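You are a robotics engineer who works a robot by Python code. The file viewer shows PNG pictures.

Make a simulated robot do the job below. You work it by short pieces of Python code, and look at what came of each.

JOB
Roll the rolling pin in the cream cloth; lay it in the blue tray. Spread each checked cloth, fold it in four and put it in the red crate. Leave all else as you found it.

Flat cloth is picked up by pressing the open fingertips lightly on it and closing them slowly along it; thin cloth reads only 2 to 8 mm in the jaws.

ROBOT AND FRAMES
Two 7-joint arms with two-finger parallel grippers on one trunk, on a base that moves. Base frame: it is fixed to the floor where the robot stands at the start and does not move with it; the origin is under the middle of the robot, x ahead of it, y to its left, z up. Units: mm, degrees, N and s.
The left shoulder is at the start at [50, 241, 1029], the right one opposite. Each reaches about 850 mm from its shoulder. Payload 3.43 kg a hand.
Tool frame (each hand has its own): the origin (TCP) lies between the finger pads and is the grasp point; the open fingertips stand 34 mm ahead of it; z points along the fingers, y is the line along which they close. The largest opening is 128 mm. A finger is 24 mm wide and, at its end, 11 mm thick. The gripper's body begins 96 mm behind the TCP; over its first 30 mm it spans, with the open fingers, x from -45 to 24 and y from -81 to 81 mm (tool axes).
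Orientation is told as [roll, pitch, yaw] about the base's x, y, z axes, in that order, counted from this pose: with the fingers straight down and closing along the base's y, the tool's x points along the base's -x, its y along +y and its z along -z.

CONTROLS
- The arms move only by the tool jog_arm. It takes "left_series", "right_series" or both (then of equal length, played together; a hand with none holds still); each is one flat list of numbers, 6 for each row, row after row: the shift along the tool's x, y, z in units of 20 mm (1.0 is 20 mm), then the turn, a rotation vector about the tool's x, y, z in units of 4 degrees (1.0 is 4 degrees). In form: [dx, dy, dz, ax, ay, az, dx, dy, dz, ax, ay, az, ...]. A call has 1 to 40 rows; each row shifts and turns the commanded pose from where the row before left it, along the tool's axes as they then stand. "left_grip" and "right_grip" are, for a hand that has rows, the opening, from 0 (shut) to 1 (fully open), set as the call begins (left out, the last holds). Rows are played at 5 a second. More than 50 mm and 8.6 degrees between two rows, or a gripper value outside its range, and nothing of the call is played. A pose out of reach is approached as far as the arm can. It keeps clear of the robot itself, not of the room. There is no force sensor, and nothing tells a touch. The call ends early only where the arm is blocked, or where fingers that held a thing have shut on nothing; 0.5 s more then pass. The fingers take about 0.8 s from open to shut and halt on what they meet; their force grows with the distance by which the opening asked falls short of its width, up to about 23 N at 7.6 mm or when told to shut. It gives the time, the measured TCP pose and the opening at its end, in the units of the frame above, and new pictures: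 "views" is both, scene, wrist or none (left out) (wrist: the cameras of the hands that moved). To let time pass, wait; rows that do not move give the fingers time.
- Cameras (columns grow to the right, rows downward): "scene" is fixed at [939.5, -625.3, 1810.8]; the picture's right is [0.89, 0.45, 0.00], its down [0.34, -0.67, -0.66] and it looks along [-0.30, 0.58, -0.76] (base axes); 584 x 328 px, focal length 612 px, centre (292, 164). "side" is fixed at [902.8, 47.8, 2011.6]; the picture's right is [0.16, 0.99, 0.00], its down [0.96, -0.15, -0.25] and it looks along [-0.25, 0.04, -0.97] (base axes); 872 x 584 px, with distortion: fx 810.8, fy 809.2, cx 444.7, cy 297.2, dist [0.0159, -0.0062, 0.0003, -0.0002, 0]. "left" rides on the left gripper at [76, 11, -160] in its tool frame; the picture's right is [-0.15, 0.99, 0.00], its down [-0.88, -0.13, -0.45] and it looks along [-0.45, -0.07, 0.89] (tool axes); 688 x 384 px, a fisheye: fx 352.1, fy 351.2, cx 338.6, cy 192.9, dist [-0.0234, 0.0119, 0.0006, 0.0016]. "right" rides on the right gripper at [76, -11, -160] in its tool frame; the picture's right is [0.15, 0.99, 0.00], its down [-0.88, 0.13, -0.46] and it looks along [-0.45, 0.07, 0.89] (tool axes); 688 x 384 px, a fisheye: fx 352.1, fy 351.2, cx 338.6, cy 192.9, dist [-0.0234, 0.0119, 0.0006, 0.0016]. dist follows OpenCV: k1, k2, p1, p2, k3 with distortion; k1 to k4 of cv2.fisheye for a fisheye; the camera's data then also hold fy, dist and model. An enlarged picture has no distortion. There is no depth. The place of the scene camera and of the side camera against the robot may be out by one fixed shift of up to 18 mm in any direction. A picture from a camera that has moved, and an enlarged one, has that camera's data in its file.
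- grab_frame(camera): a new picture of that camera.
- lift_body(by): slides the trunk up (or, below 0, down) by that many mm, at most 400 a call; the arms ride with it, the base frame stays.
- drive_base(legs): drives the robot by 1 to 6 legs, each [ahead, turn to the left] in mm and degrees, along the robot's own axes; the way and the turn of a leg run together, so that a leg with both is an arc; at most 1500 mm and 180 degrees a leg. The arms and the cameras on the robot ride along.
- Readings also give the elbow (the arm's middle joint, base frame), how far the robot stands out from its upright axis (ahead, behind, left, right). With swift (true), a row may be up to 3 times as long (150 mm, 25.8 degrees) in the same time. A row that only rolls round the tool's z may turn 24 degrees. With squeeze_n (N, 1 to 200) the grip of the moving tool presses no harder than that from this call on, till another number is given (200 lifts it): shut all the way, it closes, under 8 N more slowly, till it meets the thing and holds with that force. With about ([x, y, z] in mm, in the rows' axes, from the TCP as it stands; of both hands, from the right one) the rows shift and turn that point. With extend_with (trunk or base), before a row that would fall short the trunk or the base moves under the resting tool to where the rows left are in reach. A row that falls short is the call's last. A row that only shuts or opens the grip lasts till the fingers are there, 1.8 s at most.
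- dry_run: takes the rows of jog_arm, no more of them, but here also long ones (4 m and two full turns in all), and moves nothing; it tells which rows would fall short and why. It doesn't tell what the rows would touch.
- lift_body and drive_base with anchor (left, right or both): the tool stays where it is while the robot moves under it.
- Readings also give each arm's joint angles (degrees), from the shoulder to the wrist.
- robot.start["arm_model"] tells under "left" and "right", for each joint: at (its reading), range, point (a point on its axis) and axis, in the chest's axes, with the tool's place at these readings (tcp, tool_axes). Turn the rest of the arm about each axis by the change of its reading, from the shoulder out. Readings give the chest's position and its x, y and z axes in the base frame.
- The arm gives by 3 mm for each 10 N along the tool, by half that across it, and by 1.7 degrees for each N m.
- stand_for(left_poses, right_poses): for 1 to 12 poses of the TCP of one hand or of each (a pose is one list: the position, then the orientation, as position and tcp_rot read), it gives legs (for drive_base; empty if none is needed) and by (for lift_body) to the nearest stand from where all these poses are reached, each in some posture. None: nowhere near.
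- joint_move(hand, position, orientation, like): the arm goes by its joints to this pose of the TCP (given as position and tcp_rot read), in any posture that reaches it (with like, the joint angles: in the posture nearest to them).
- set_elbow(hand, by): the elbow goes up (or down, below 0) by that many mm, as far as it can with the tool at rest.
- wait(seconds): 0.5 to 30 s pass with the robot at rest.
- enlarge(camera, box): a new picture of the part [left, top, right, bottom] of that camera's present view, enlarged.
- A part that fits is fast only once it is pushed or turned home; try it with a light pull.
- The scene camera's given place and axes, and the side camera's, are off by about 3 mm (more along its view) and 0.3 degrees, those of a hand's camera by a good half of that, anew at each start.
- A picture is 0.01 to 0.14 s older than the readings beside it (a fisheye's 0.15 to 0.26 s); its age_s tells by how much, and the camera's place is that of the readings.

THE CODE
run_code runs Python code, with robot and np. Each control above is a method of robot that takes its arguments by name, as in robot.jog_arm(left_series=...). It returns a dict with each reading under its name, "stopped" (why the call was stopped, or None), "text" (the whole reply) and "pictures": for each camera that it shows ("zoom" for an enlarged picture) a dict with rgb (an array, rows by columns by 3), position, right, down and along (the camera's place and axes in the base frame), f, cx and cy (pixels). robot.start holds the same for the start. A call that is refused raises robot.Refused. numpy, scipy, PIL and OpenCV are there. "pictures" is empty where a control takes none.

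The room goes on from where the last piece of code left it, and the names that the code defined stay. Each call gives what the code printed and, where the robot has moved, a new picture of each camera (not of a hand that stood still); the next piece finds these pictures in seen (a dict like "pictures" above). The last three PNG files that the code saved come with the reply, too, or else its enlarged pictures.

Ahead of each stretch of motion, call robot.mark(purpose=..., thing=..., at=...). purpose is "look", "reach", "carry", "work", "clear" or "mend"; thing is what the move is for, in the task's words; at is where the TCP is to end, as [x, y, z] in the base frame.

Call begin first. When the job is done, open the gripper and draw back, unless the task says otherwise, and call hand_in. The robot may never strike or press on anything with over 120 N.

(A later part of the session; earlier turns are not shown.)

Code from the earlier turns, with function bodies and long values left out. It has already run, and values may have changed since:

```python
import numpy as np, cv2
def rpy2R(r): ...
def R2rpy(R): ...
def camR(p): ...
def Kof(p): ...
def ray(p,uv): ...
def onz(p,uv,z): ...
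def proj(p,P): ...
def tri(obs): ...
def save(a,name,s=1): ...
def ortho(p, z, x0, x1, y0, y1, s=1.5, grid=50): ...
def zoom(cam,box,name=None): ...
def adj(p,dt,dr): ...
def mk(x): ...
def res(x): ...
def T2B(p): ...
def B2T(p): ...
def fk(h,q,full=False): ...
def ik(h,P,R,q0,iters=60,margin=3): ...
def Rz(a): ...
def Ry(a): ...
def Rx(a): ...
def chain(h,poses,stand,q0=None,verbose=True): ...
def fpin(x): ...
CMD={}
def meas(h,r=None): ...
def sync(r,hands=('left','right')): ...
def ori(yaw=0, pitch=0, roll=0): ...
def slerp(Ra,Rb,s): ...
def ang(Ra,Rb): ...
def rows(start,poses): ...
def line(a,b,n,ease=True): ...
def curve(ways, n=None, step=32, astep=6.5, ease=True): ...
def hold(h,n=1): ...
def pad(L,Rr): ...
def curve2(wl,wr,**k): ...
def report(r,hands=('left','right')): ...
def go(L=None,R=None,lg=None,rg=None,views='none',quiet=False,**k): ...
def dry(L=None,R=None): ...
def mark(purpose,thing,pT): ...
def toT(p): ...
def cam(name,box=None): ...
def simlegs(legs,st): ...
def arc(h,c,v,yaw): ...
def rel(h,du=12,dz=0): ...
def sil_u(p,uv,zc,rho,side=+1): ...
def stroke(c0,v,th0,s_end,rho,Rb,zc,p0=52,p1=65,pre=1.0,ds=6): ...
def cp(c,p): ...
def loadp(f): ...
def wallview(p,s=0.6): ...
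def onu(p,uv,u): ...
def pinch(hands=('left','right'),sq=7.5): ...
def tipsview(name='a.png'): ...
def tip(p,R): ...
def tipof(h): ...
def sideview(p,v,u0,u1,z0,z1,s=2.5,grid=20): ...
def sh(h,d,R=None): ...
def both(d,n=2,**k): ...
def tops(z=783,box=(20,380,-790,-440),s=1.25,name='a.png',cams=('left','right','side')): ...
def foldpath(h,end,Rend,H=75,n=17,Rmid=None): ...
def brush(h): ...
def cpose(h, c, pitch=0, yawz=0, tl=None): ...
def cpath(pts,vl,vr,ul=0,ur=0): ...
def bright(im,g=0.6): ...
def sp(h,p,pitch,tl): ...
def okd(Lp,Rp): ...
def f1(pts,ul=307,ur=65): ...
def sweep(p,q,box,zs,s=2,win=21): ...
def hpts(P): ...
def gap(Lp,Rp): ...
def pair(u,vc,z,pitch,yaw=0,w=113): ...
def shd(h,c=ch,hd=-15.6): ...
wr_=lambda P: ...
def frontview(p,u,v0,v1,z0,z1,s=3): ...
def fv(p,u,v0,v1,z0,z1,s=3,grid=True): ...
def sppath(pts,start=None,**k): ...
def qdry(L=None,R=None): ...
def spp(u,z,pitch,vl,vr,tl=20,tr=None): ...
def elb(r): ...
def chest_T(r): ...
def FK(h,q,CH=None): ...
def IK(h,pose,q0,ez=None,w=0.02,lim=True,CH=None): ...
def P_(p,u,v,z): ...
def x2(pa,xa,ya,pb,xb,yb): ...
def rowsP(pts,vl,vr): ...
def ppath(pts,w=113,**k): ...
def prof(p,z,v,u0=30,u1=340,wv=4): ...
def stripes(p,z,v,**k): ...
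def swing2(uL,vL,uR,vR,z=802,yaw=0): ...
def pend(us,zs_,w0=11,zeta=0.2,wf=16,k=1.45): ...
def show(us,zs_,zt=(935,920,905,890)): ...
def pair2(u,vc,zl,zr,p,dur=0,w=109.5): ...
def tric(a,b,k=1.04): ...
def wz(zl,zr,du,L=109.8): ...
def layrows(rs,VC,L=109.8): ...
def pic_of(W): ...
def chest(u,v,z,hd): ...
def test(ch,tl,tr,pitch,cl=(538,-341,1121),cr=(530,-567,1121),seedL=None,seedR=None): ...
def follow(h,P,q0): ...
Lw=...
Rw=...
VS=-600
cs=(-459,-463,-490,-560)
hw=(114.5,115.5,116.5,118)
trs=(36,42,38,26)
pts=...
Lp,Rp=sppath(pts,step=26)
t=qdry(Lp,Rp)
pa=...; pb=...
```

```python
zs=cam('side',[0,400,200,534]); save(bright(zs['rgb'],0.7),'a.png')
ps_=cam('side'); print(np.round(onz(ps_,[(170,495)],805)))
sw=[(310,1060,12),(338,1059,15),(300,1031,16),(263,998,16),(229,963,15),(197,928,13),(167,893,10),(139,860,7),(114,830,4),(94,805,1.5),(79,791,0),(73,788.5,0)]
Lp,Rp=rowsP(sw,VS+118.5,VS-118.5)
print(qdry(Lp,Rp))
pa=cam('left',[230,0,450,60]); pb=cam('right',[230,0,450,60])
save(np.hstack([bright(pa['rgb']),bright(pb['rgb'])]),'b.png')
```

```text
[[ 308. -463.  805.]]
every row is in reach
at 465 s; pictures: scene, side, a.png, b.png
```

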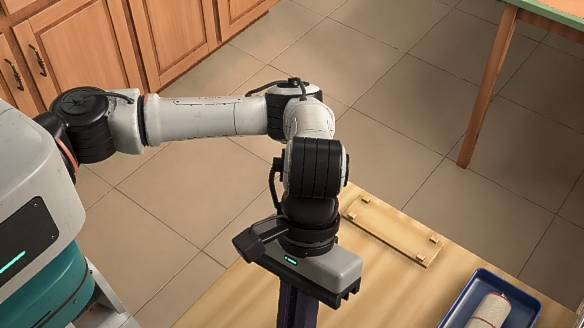

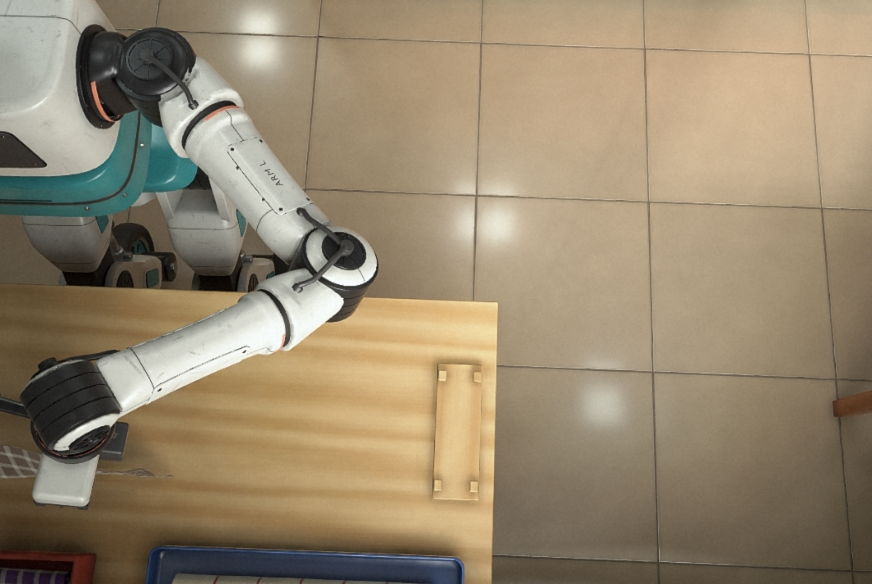

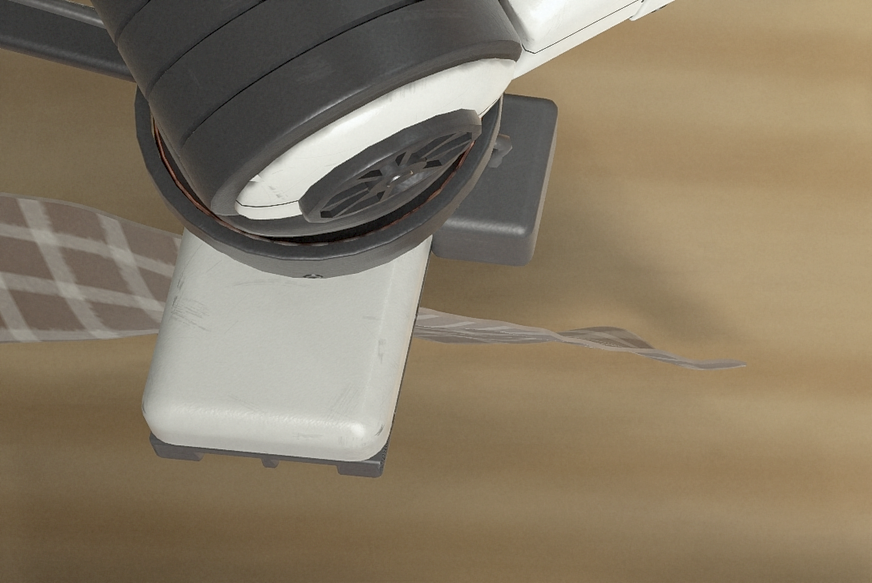

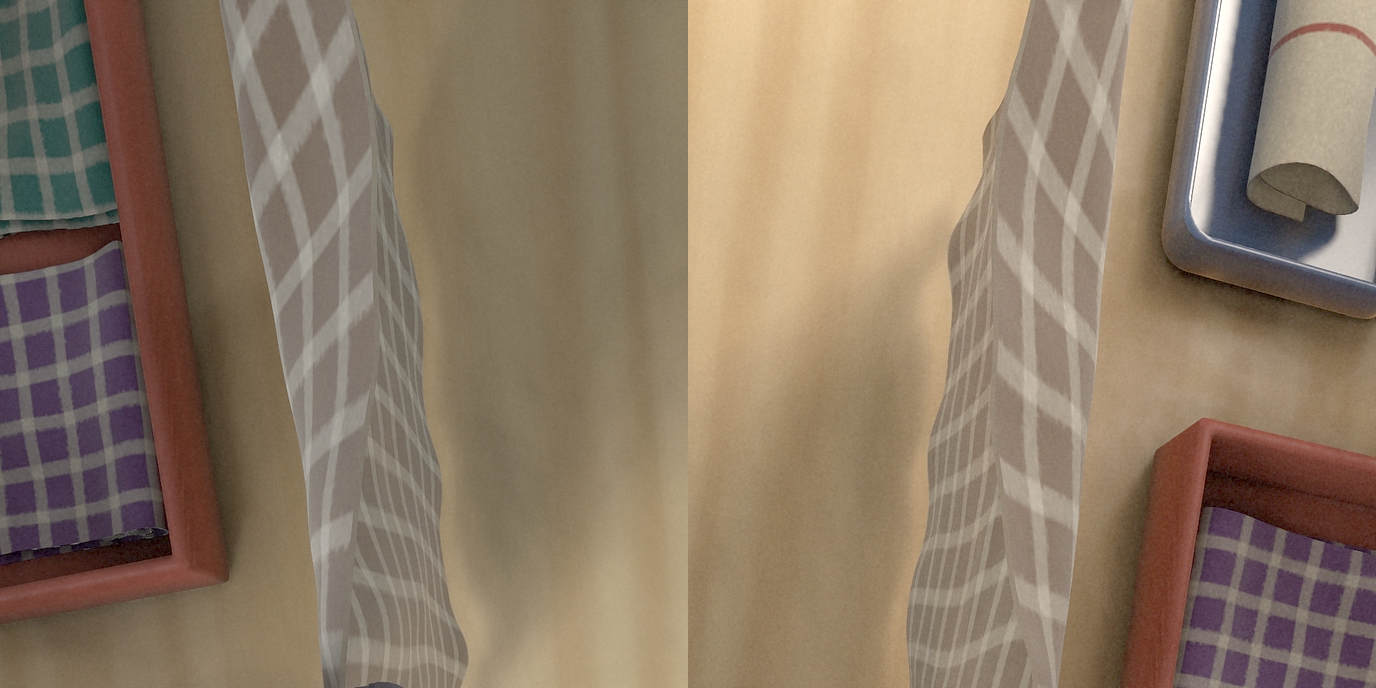

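```python
a_=cam('side',[60,440,200,534]); import time; time.sleep(0.25); b_=cam('side',[60,440,200,534])
print(np.abs(a_['rgb'].astype(float)-b_['rgb']).mean())
hwS=[119,119.5]+[120]*10
P=[spp(u,z,p,VS+w,VS-w,20,20) for (u,z,p),w in zip(sw,hwS)]; Lp,Rp=[x[0] for x in P],[x[1] for x in P]
if okd(Lp,Rp):
    mark('work','brown checked cloth',Lp[-1][0])
    r=go(Lp,Rp)
    ps=tops(z=783,box=(20,390,-770,-430),s=1.3)
```

```text
1.588422742222292
every row is in reach
left T [  73.2 -467.9  819.9] err [ 0.2  0.4 -0.5] aerr 0.2 w 2.2 q [45, 71, -68, 138, -105, 68, -28]
right T [  72.8 -730.9  820.9] err [-0.2  0.7  0.5] aerr 0.1 w 8.4 q [44, 45, -68, 137, -119, 83, -7]
t 468.4 stopped None chest [-204.2 -657.5 1150.2]
at 468 s; pictures: scene, right, left, side, a.png
```

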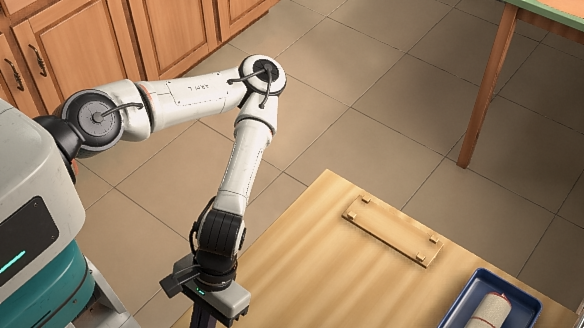

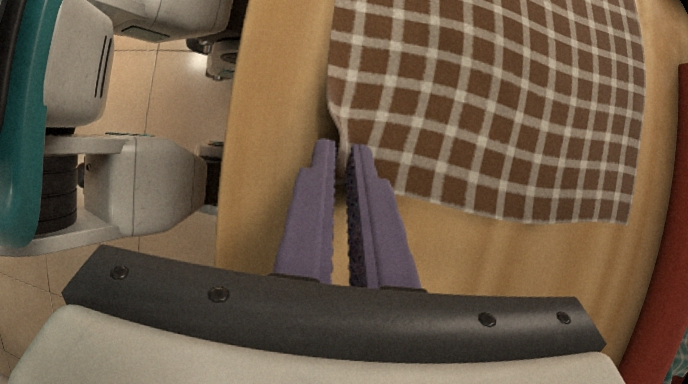

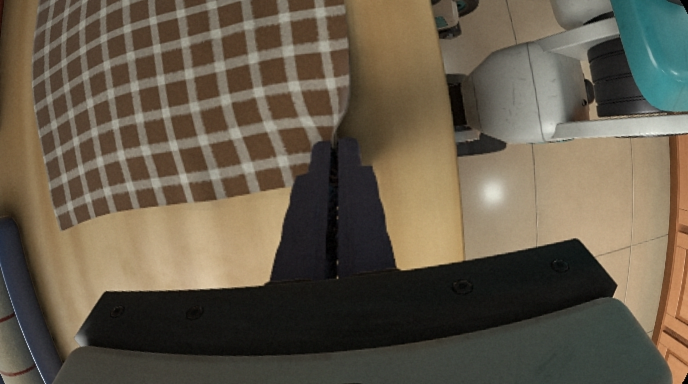

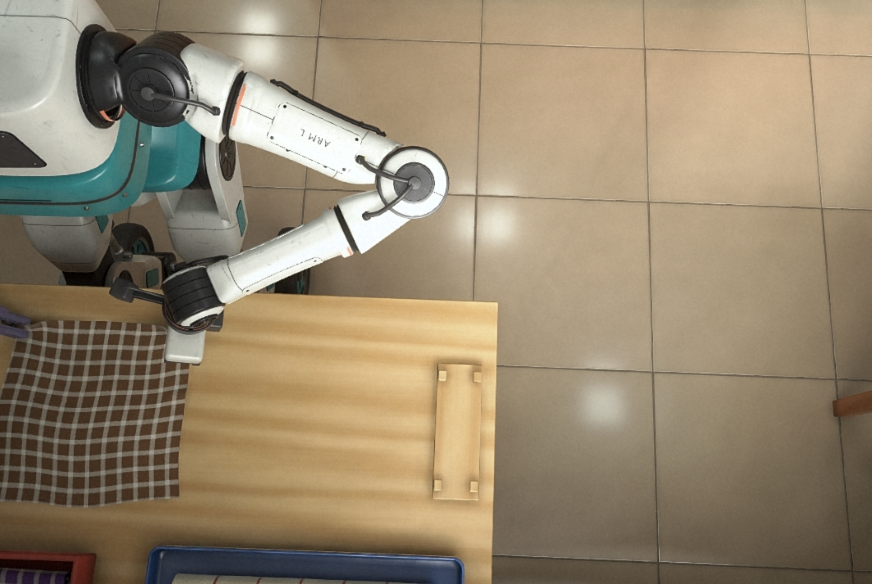

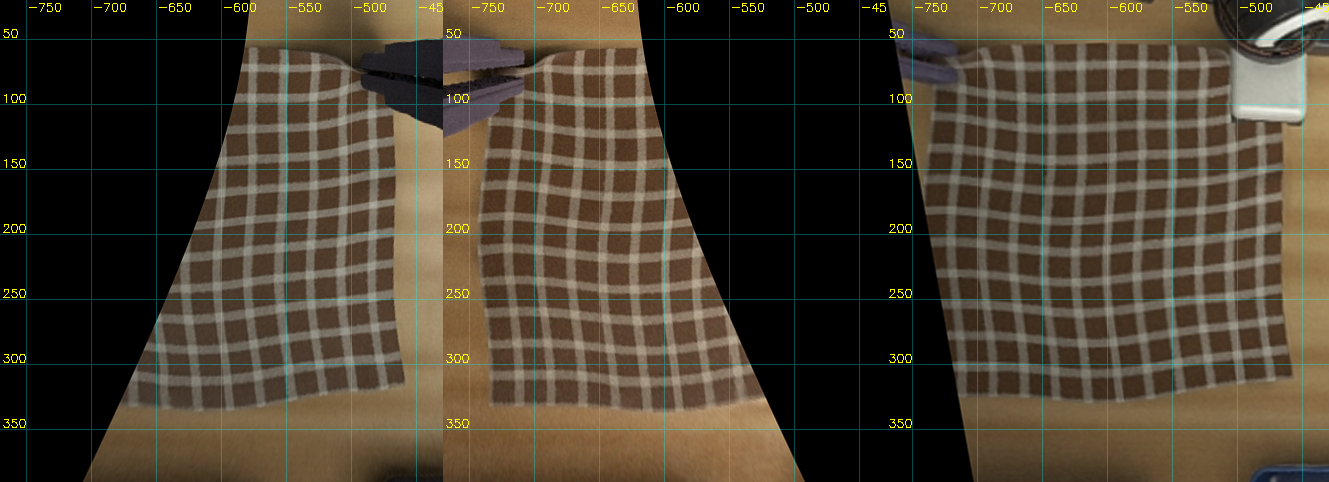

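```python
P=[spp(u,z,0,VS+120,VS-120,20,20) for u,z in [(70,788.5),(65,789),(63,789.5)]]
P2=[(sp('left',(ul,VS+120,z),0,20),sp('right',(63,VS-120,z),0,20)) for ul,z in [(63,798),(66,818),(73,840),(77,849)]]
Lp,Rp=[x[0] for x in P],[x[1] for x in P]; L2,R2=[x[0] for x in P2],[x[1] for x in P2]
t=qdry(Lp+L2,Rp+R2); print(t)
if 'short' not in t:
    mark('clear','brown checked cloth',L2[-1][0])
    r=go(Lp,Rp,lg=30,rg=32,squeeze_n=200)
    r=go(L2,R2)
    ps=tops(z=783,box=(20,390,-770,-430),s=1.3)
    zs=cam('side',[0,310,220,520]); save(ortho(dict(zs,rgb=bright(zs['rgb'],0.8)),783,30,350,-760,-440,s=2.5,grid=50),'b.png')
```

```text
every row is in reach
left T [  62.8 -468.1  821. ] err [-0.2  0.3 -0.4] aerr 0.3 w 30.0 q [44, 72, -68, 140, -106, 68, -27]
right T [  62.8 -730.7  822.2] err [-0.2  1.   0.8] aerr 0.1 w 32.4 q [43, 45, -69, 139, -120, 84, -6]
t 469.6 stopped None chest [-204.1 -657.4 1150.2]
left T [  77.6 -467.6  881.3] err [0.6 0.8 0.4] aerr 0.3 w 30.0 q [54, 72, -64, 141, -94, 75, -26]
right T [  62.5 -731.3  881.7] err [-0.5  0.3  0.8] aerr 0.1 w 32.4 q [50, 43, -62, 142, -109, 91, 0]
t 470.8 stopped None chest [-204.1 -657.4 1149.7]
at 471 s; pictures: scene, right, left, side, a.png, b.png
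```

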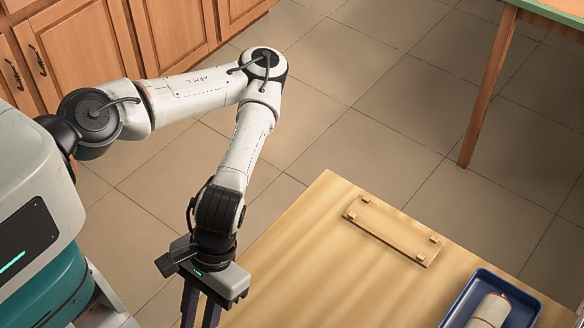

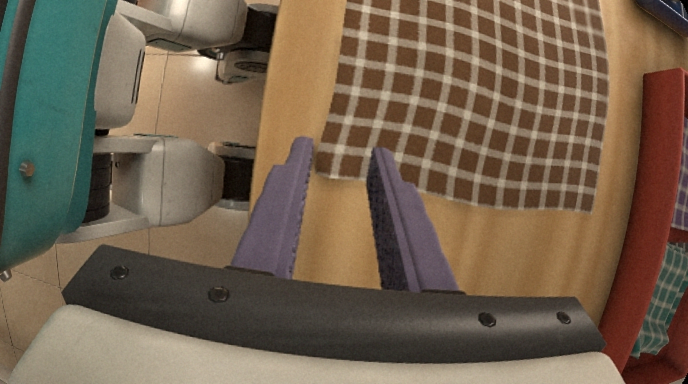

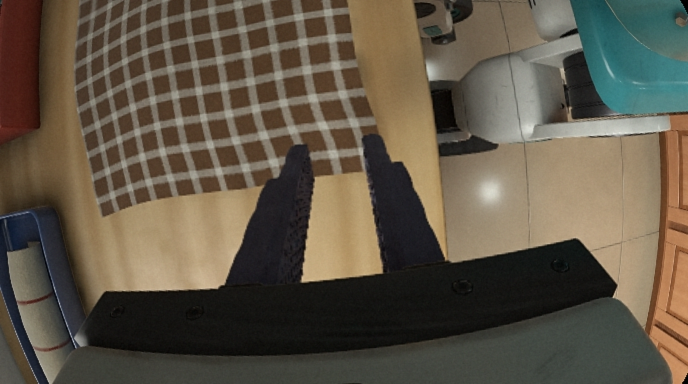

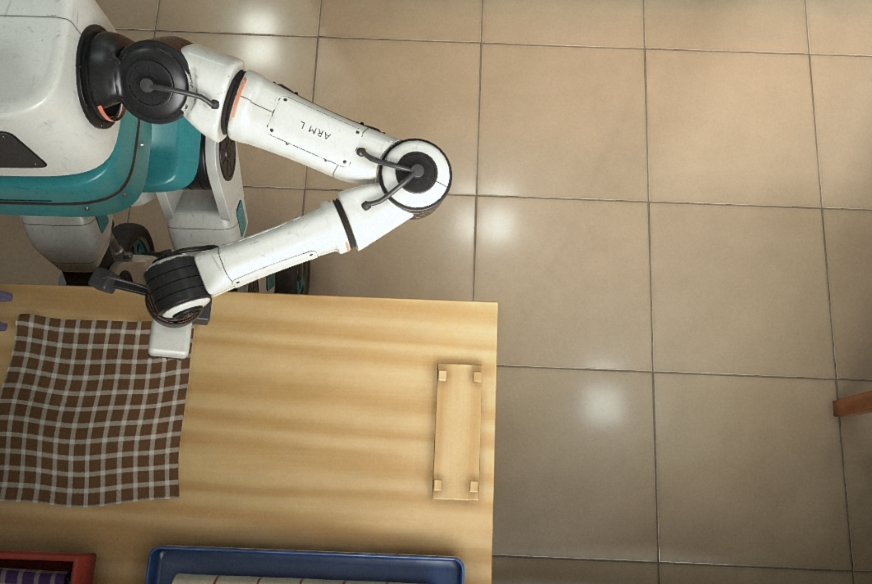

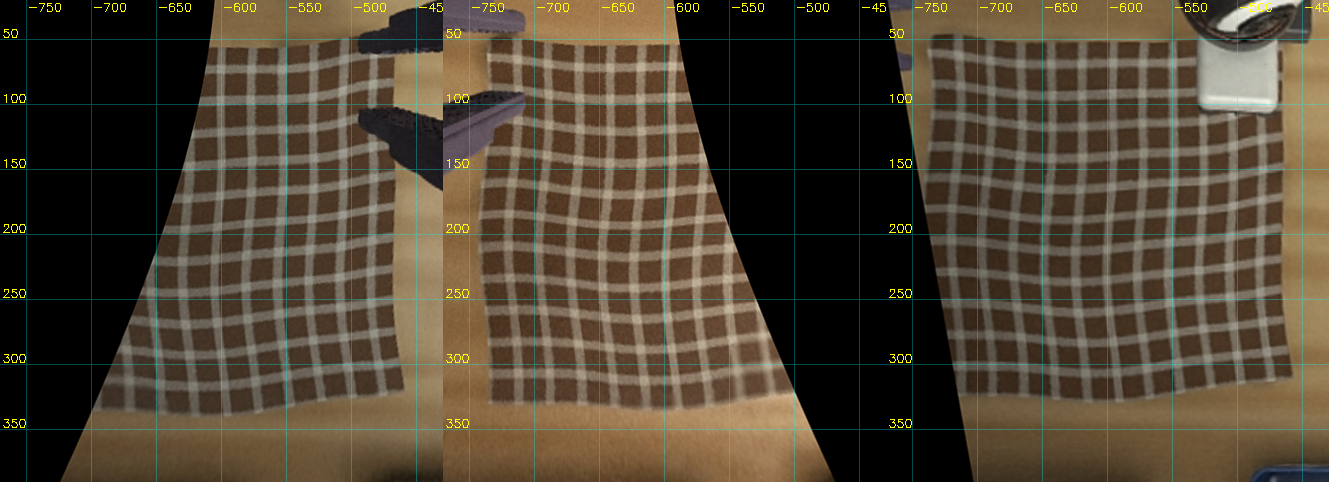

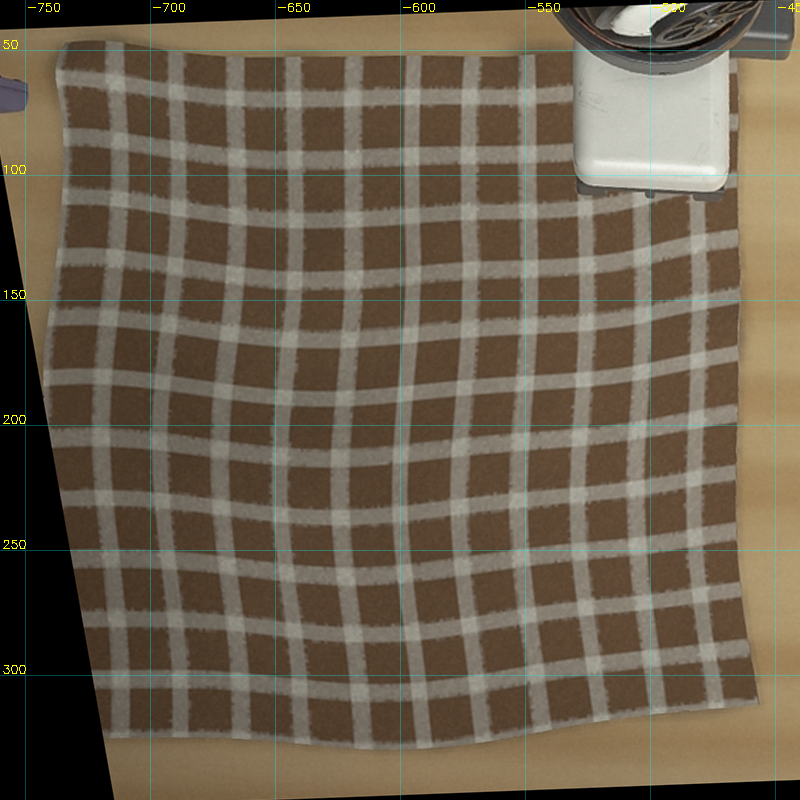

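```python
UL,UR=312.5,68.5; VLp,VRp=-583.8,-586.7
Lt=tip((UL,VLp,800),ori(0)); Rt=tip((UR,VRp,800),ori(0))
L=[CMD['left'],tip((215,-490,855),slerp(CMD['left'][1],Lt[1],0.45)),tip((300,-555,830),slerp(CMD['left'][1],Lt[1],0.88)),Lt]
R=[CMD['right'],tip((63,-700,850),slerp(CMD['right'][1],Rt[1],0.45)),tip((66,-620,828),slerp(CMD['right'][1],Rt[1],0.88)),Rt]
Lp,Rp=curve2(L,R,astep=6.3); print(len(Lp),gap(Lp,Rp))
t=qdry(Lp,Rp); print(t)
if 'short' not in t and min(gap(Lp,Rp))>30:
    mark('reach','brown checked cloth',tip((UL,VLp,780),ori(0))[0])
    r=go(Lp,Rp,lg=58,rg=58); print(elb(r))
    pa=cam('left',[220,40,470,260]); pb=cam('right',[220,40,470,260])
    save(np.hstack([ortho(dict(pa,rgb=bright(pa['rgb'])),783,240,350,-660,-510,s=4,grid=50),ortho(dict(pb,rgb=bright(pb['rgb'])),783,20,130,-660,-510,s=4,grid=50)]),'a.png')
```

```text
15 [168, 161, 155, 153, 155, 145, 131, 120, 103, 77, 67, 68, 76, 90, 99]
every row is in reach
left T [ 312.7 -582.8  834. ] err [ 0.2  1.  -0. ] aerr 0.2 w 58.1 q [74, 16, -80, 76, -107, 92, -123]
right T [  68.4 -585.8  834.3] err [-0.1  0.9  0.3] aerr 0.1 w 58.3 q [70, 0, -90, 108, -109, 96, -72]
t 474.3 stopped None chest [-204.3 -657.4 1149.1]
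{'left': array([ 133., -342., 1067.]), 'right': array([ 141., -875., 1045.])}
at 474 s; pictures: scene, right, left, side, a.png
```

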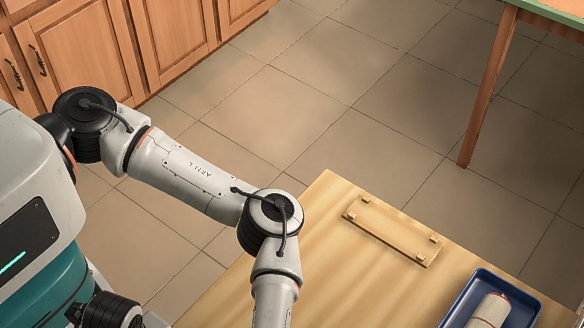

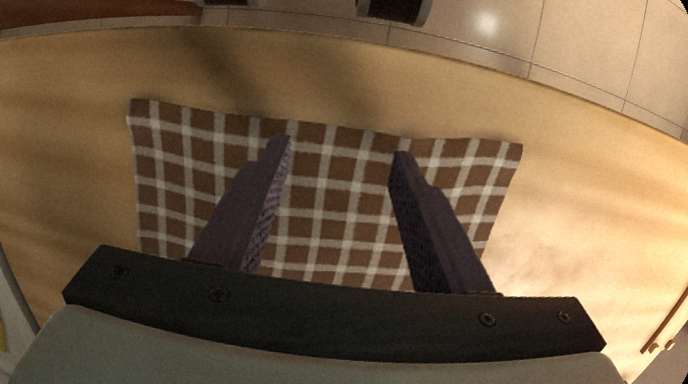

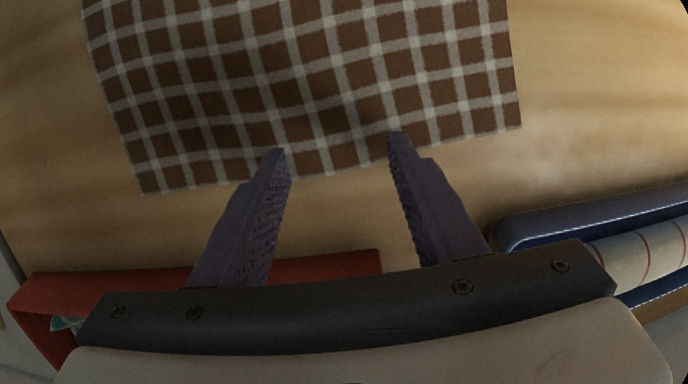

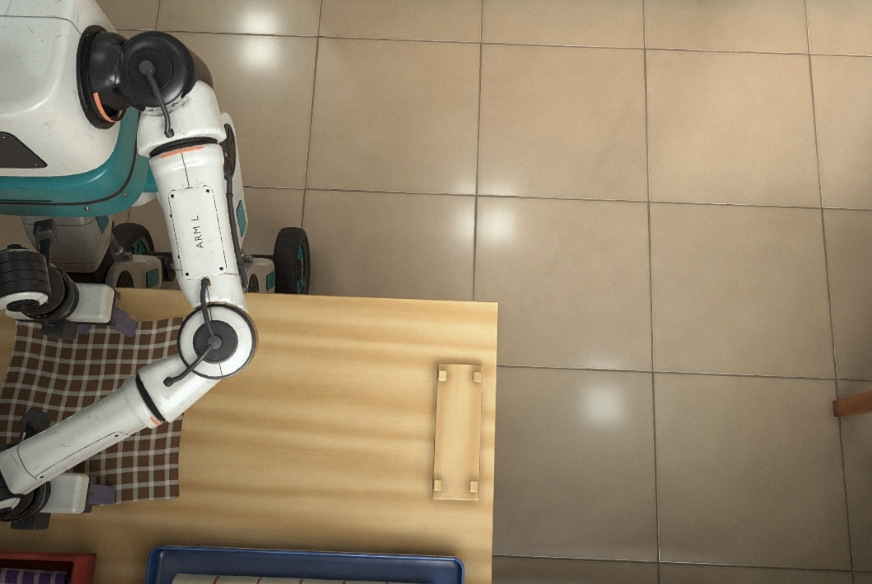

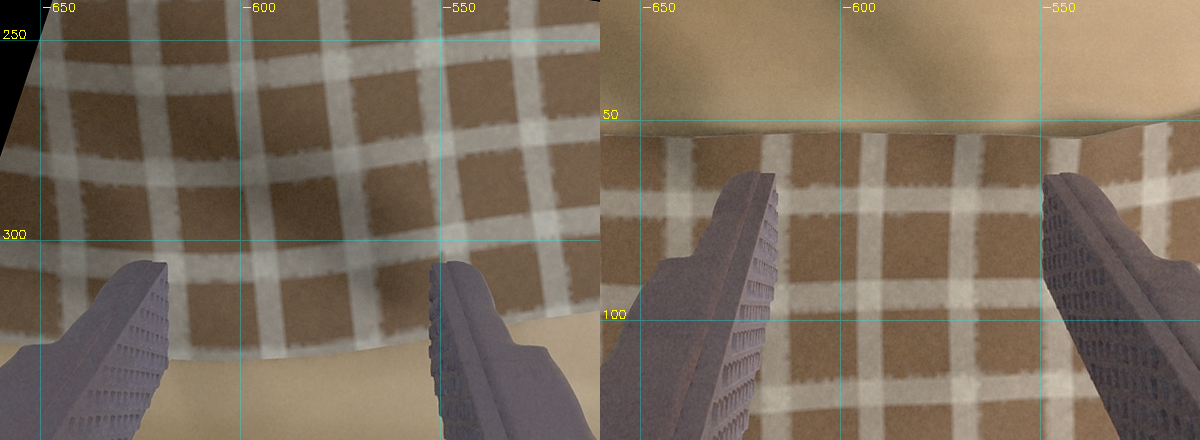

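```python
VLp,VRp=-584.6,-586.0
r=go(line(CMD['left'],tip((UL,VLp,780.3),ori(0)),4),line(CMD['right'],tip((UR,VRp,780.3),ori(0)),4))
r=go(hold('left'),hold('right'),lg=0,rg=0,squeeze_n=7.5)
tipsview('a.png')
```

```text
left T [ 312.2 -583.9  815.8] err [-0.3  0.7  1.5] aerr 0.2 w 58.1 q [72, 16, -80, 75, -108, 90, -124]
right T [  68.  -585.9  815.8] err [-0.5  0.1  1.5] aerr 0.2 w 58.3 q [69, 1, -92, 108, -111, 94, -73]
t 475.4 stopped None chest [-204.6 -657.5 1149.2]
left T [ 312.7 -584.4  815.8] err [0.2 0.2 1.5] aerr 0.2 w 11.6 q [72, 16, -80, 75, -108, 90, -124]
right T [  68.1 -585.6  815.8] err [-0.4  0.4  1.5] aerr 0.2 w 3.0 q [69, 1, -92, 108, -111, 94, -73]
t 480.3 stopped None chest [-204.4 -657.5 1149.1]
at 480 s; pictures: scene, right, left, side, a.png
```

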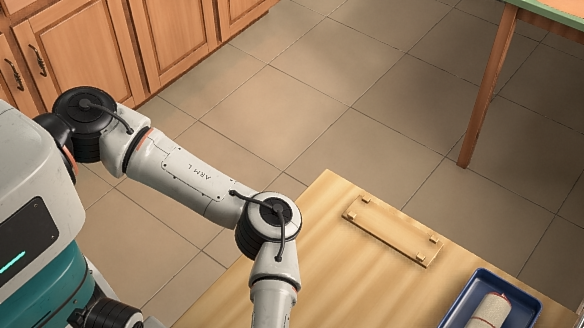

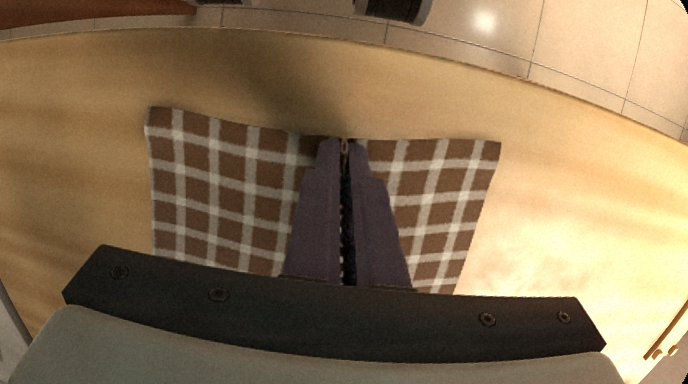

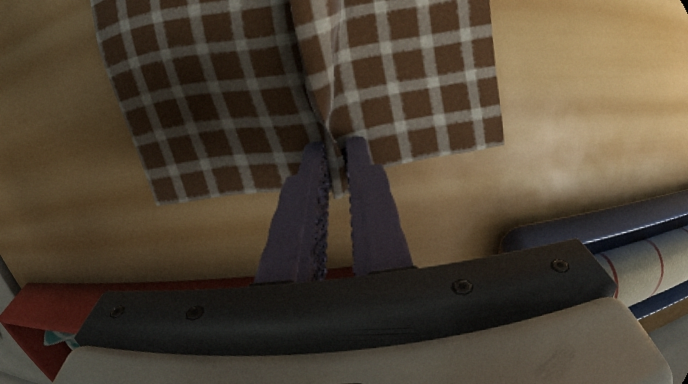

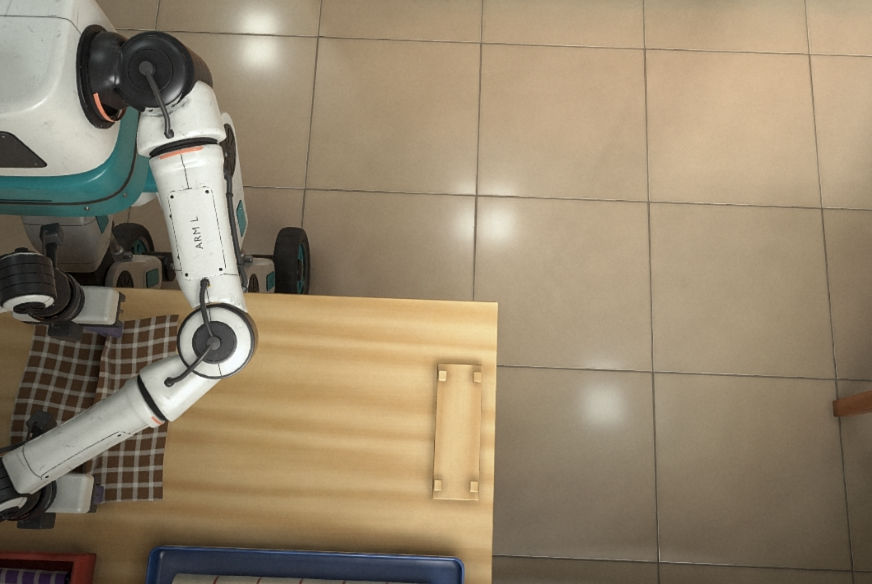

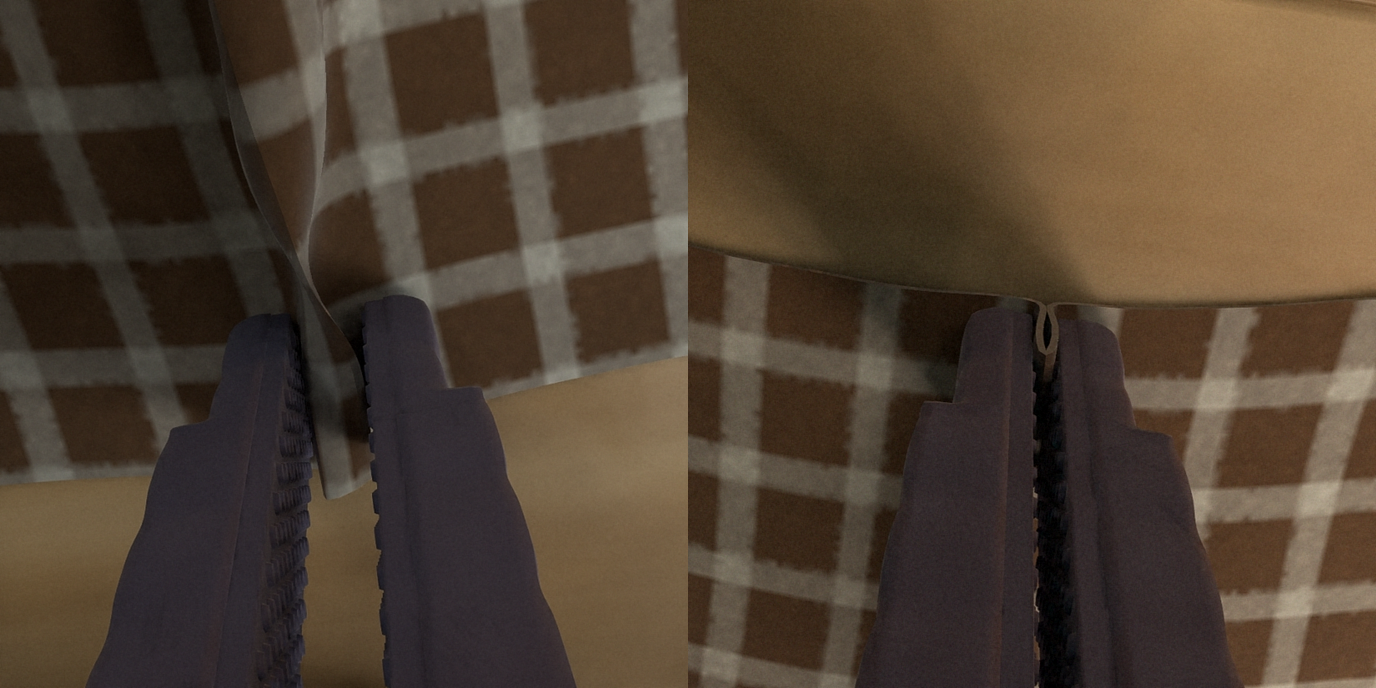

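```python
V1=-592
wl=[CMD['left']]+[tip((UL,v+0.7*k,z),ori(0,0,ro)) for v,z,ro,k in [(-585.3,800,0,1),(-585.5,850,0,0.5),(-589,912,3,0),(V1,930,8,0)]]
wr=[CMD['right']]+[tip((UR,v-0.7*k,z),ori(0,0,ro)) for v,z,ro,k in [(-585.3,800,0,1),(-585.5,850,0,0.5),(-589,912,3,0),(V1,930,8,0)]]
Lp,Rp=curve2(wl,wr,n=10)
if okd(Lp,Rp):
    mark('work','brown checked cloth',Lp[-1][0])
    r=go(Lp,Rp)
    zs=cam('side',[20,300,200,520]); pa=cam('left',[240,0,440,200]); pb=cam('right',[240,40,440,240])
    save(bright(zs['rgb'],0.7)[:,:600],'a.png'); save(np.hstack([bright(pa['rgb']),bright(pb['rgb'])]),'b.png')
```

```text
every row is in reach
left T [ 313.1 -596.4  963.2] err [ 0.6  0.3 -0.5] aerr 0.0 w 11.6 q [91, 9, -83, 71, -95, 105, -120]
right T [  68.6 -596.4  964. ] err [0.1 0.3 0.3] aerr 0.2 w 3.0 q [85, 6, -77, 118, -91, 96, -68]
t 483.3 stopped None chest [-204.1 -657.4 1147.6]
at 484 s; pictures: scene, right, left, side, a.png, b.png
```

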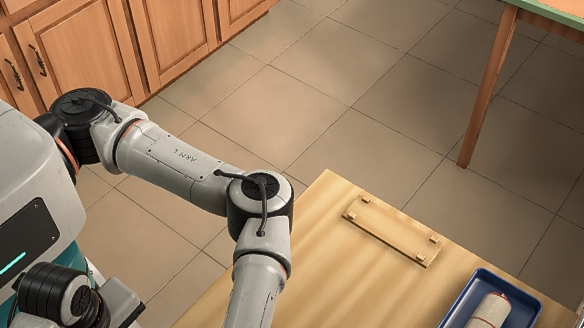

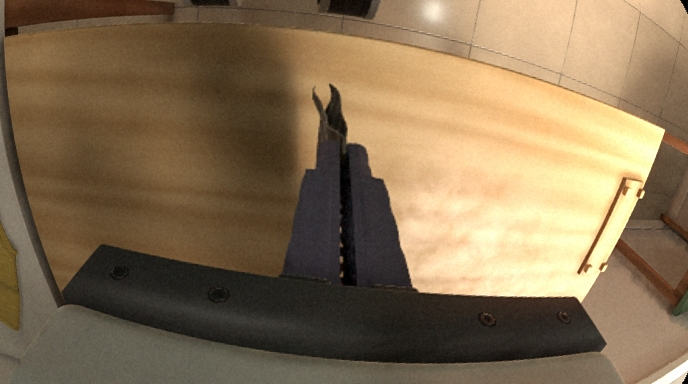

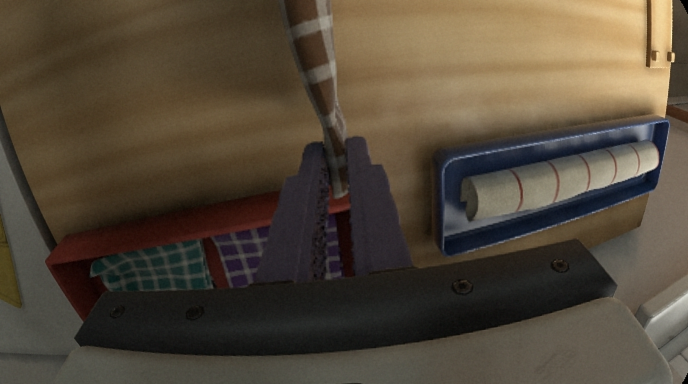

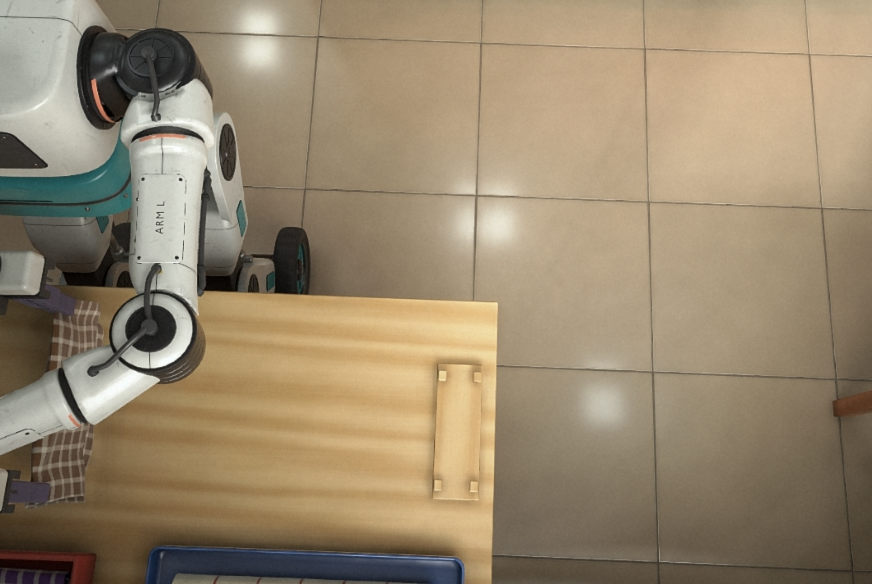

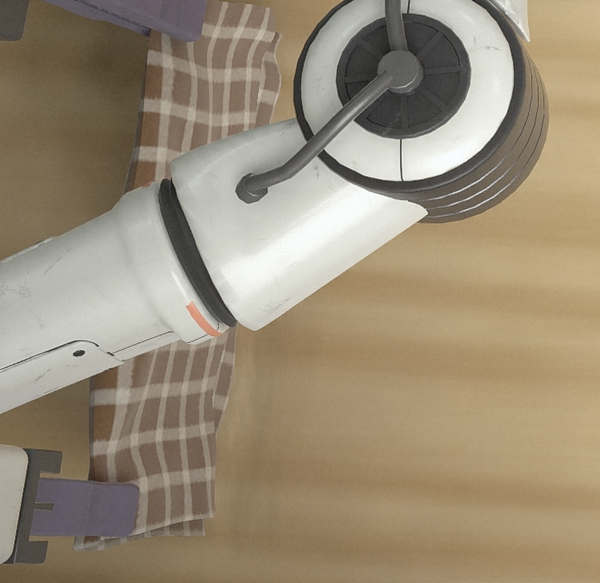

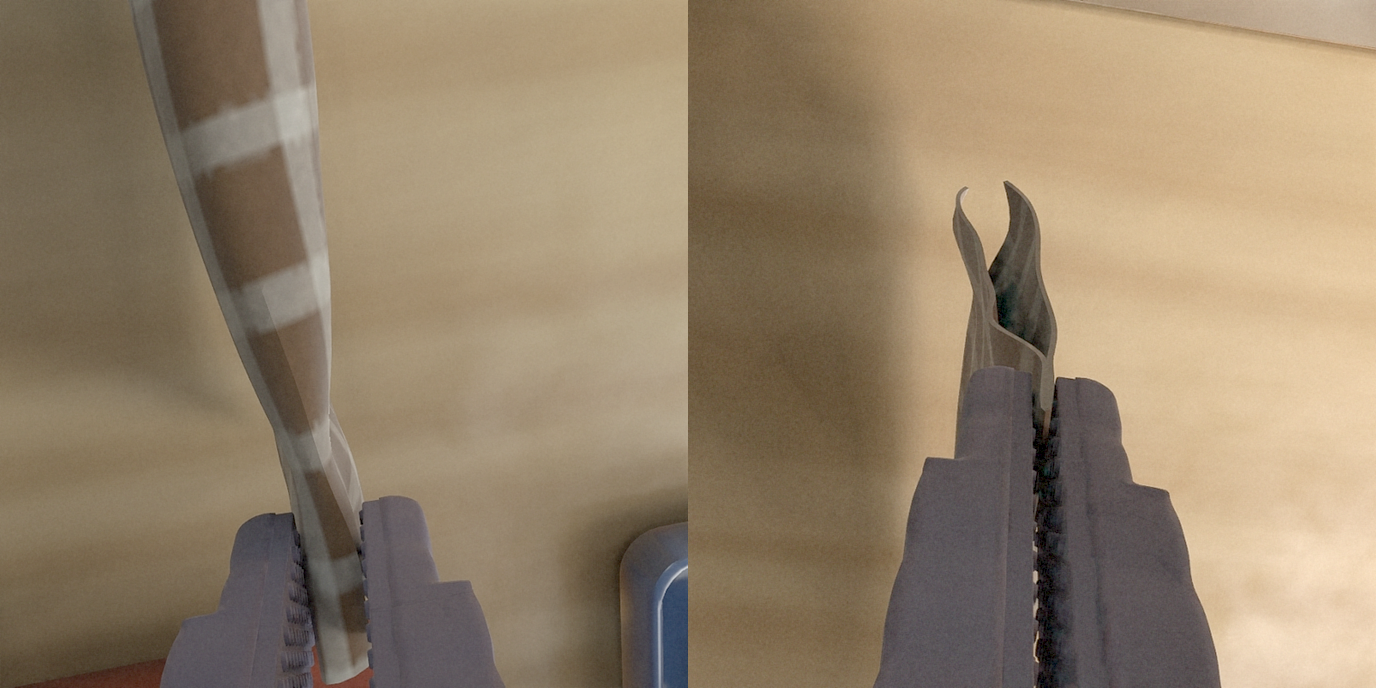

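```python
pts=[(V1+dv,z,ro) for dv,z,ro in [(0,926,8),(7,919,8),(34,917,9),(0,897,11),(-33,870,13),(-64,839,14),(-90,811,13),(-106,794,12),(-112,789,12)]]
wl,wr=f1(pts,UL,UR)
if okd(wl[1:],wr[1:]):
    mark('work','brown checked cloth',wl[-1][0])
    r=go(wl[1:],wr[1:])
    ps=tops(z=785,box=(20,380,-760,-500),s=1.6)
```

```text
every row is in reach
left T [ 313.5 -708.5  824.4] err [1.  2.6 2.1] aerr 0.2 w 11.6 q [81, -18, -95, 38, -100, 91, -124]
right T [  68.3 -710.9  822.6] err [-0.2  0.2  0.3] aerr 0.2 w 3.0 q [68, 36, -92, 134, -114, 80, -81]
t 488.1 stopped None chest [-204.1 -657.4 1150.2]
at 488 s; pictures: scene, right, left, side, a.png
```

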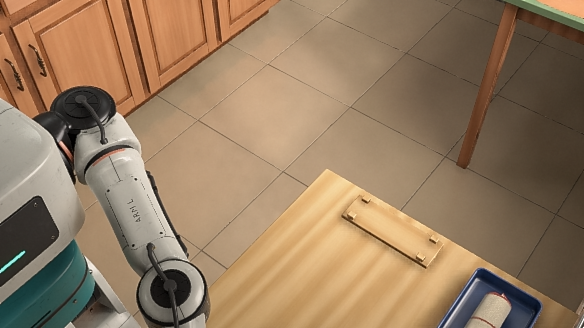

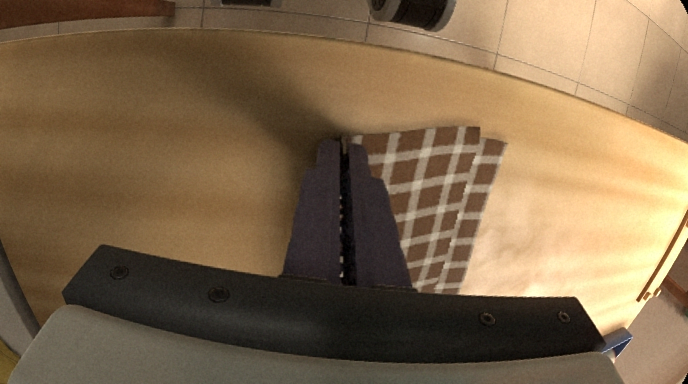

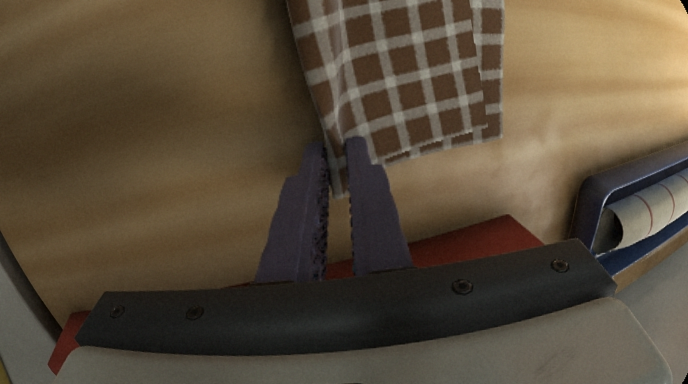

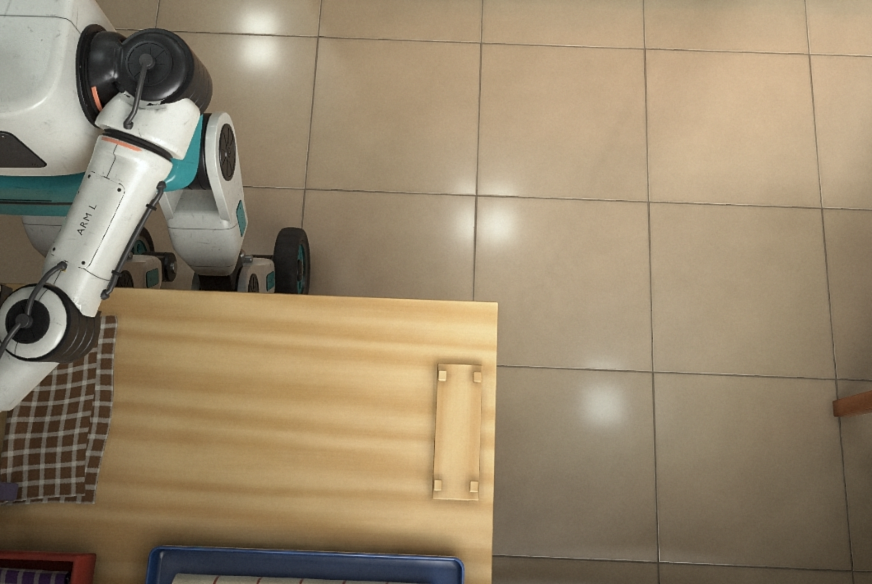

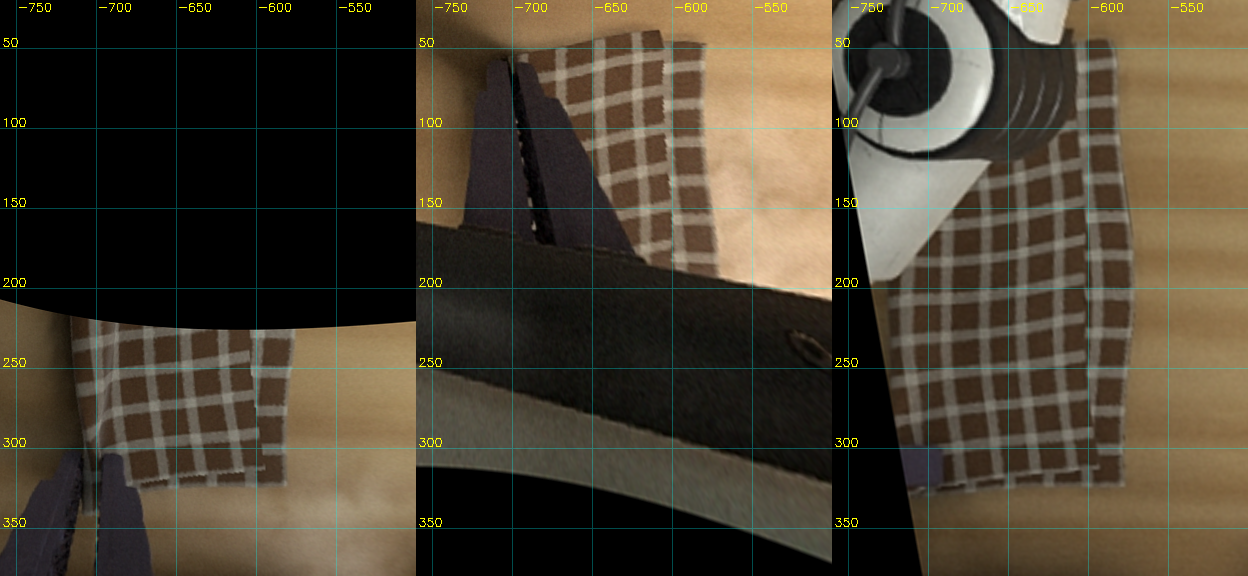

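```python
wl,wr=f1([(-707,789,12),(-710,789.5,12),(-710,790,12)],UL,UR)
wl2,wr2=f1([(-710,799,12),(-709,815,10.5),(-704,826,8)],UL,UR)
t=qdry(wl[1:]+wl2[1:],wr[1:]+wr2[1:]); print(t)
if 'short' not in t:
    mark('clear','brown checked cloth',wl2[-1][0])
    r=go(wl[1:],wr[1:],lg=26,rg=24,squeeze_n=200)
    r=go(wl2[1:],wr2[1:])
    ps=tops(z=785,box=(20,360,-760,-540),s=1.9)
```

```text
left hand would fall short: row 2 (row 2: the arm would meet the robot's body; short by 3.0 mm and 0.0 degrees; another posture of the arm reaches the last pose; with extend_with the robot looks for a place from which the rows are in reach)
at 488 s; pictures: scene, side
```

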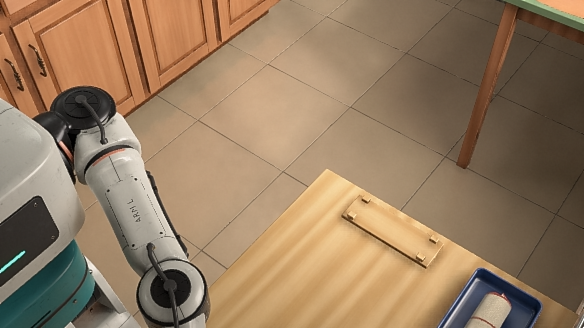

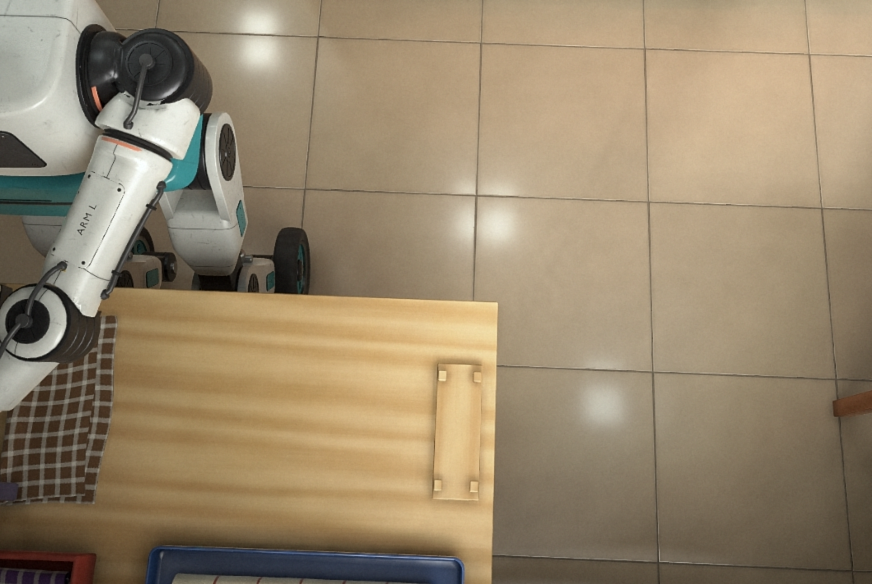

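```python
LL=[tip((UL,v,z),ori(0,0,ro)) for v,z,ro in [(-705,789,11.3),(-707,789.5,10.5),(-708,790,10),(-708,799,10),(-707,815,9),(-703,826,7)]]
RR=[tip((UR,v,z),ori(0,0,ro)) for v,z,ro in [(-707,789,12),(-710,789.5,12),(-710,790,12),(-710,799,12),(-709,815,10),(-704,826,7)]]
t=qdry(LL,RR); print(t)
if 'short' not in t:
    mark('clear','brown checked cloth',LL[-1][0])
    r=go(LL[:3],RR[:3],lg=26,rg=24,squeeze_n=200)
    r=go(LL[3:],RR[3:])
    ps=tops(z=785,box=(20,360,-760,-540),s=1.9)
```

```text
every row is in reach
left T [ 313.3 -710.8  826.1] err [0.8 3.1 2.6] aerr 0.2 w 25.7 q [81, -16, -94, 40, -100, 90, -123]
right T [  68.3 -716.7  823.9] err [-0.2  0.4  0.6] aerr 0.2 w 24.0 q [68, 37, -92, 134, -114, 80, -82]
t 489.3 stopped None chest [-204.2 -657.5 1150.2]
left T [ 312.9 -704.4  862. ] err [0.4 2.7 2.3] aerr 0.1 w 25.7 q [84, -10, -91, 50, -98, 92, -121]
right T [  68.7 -708.4  860.2] err [ 0.2 -0.2  0.5] aerr 0.1 w 24.0 q [74, 30, -88, 134, -106, 88, -77]
t 490.3 stopped None chest [-204.2 -657.7 1150.2]
at 490 s; pictures: scene, right, left, side, a.png
```

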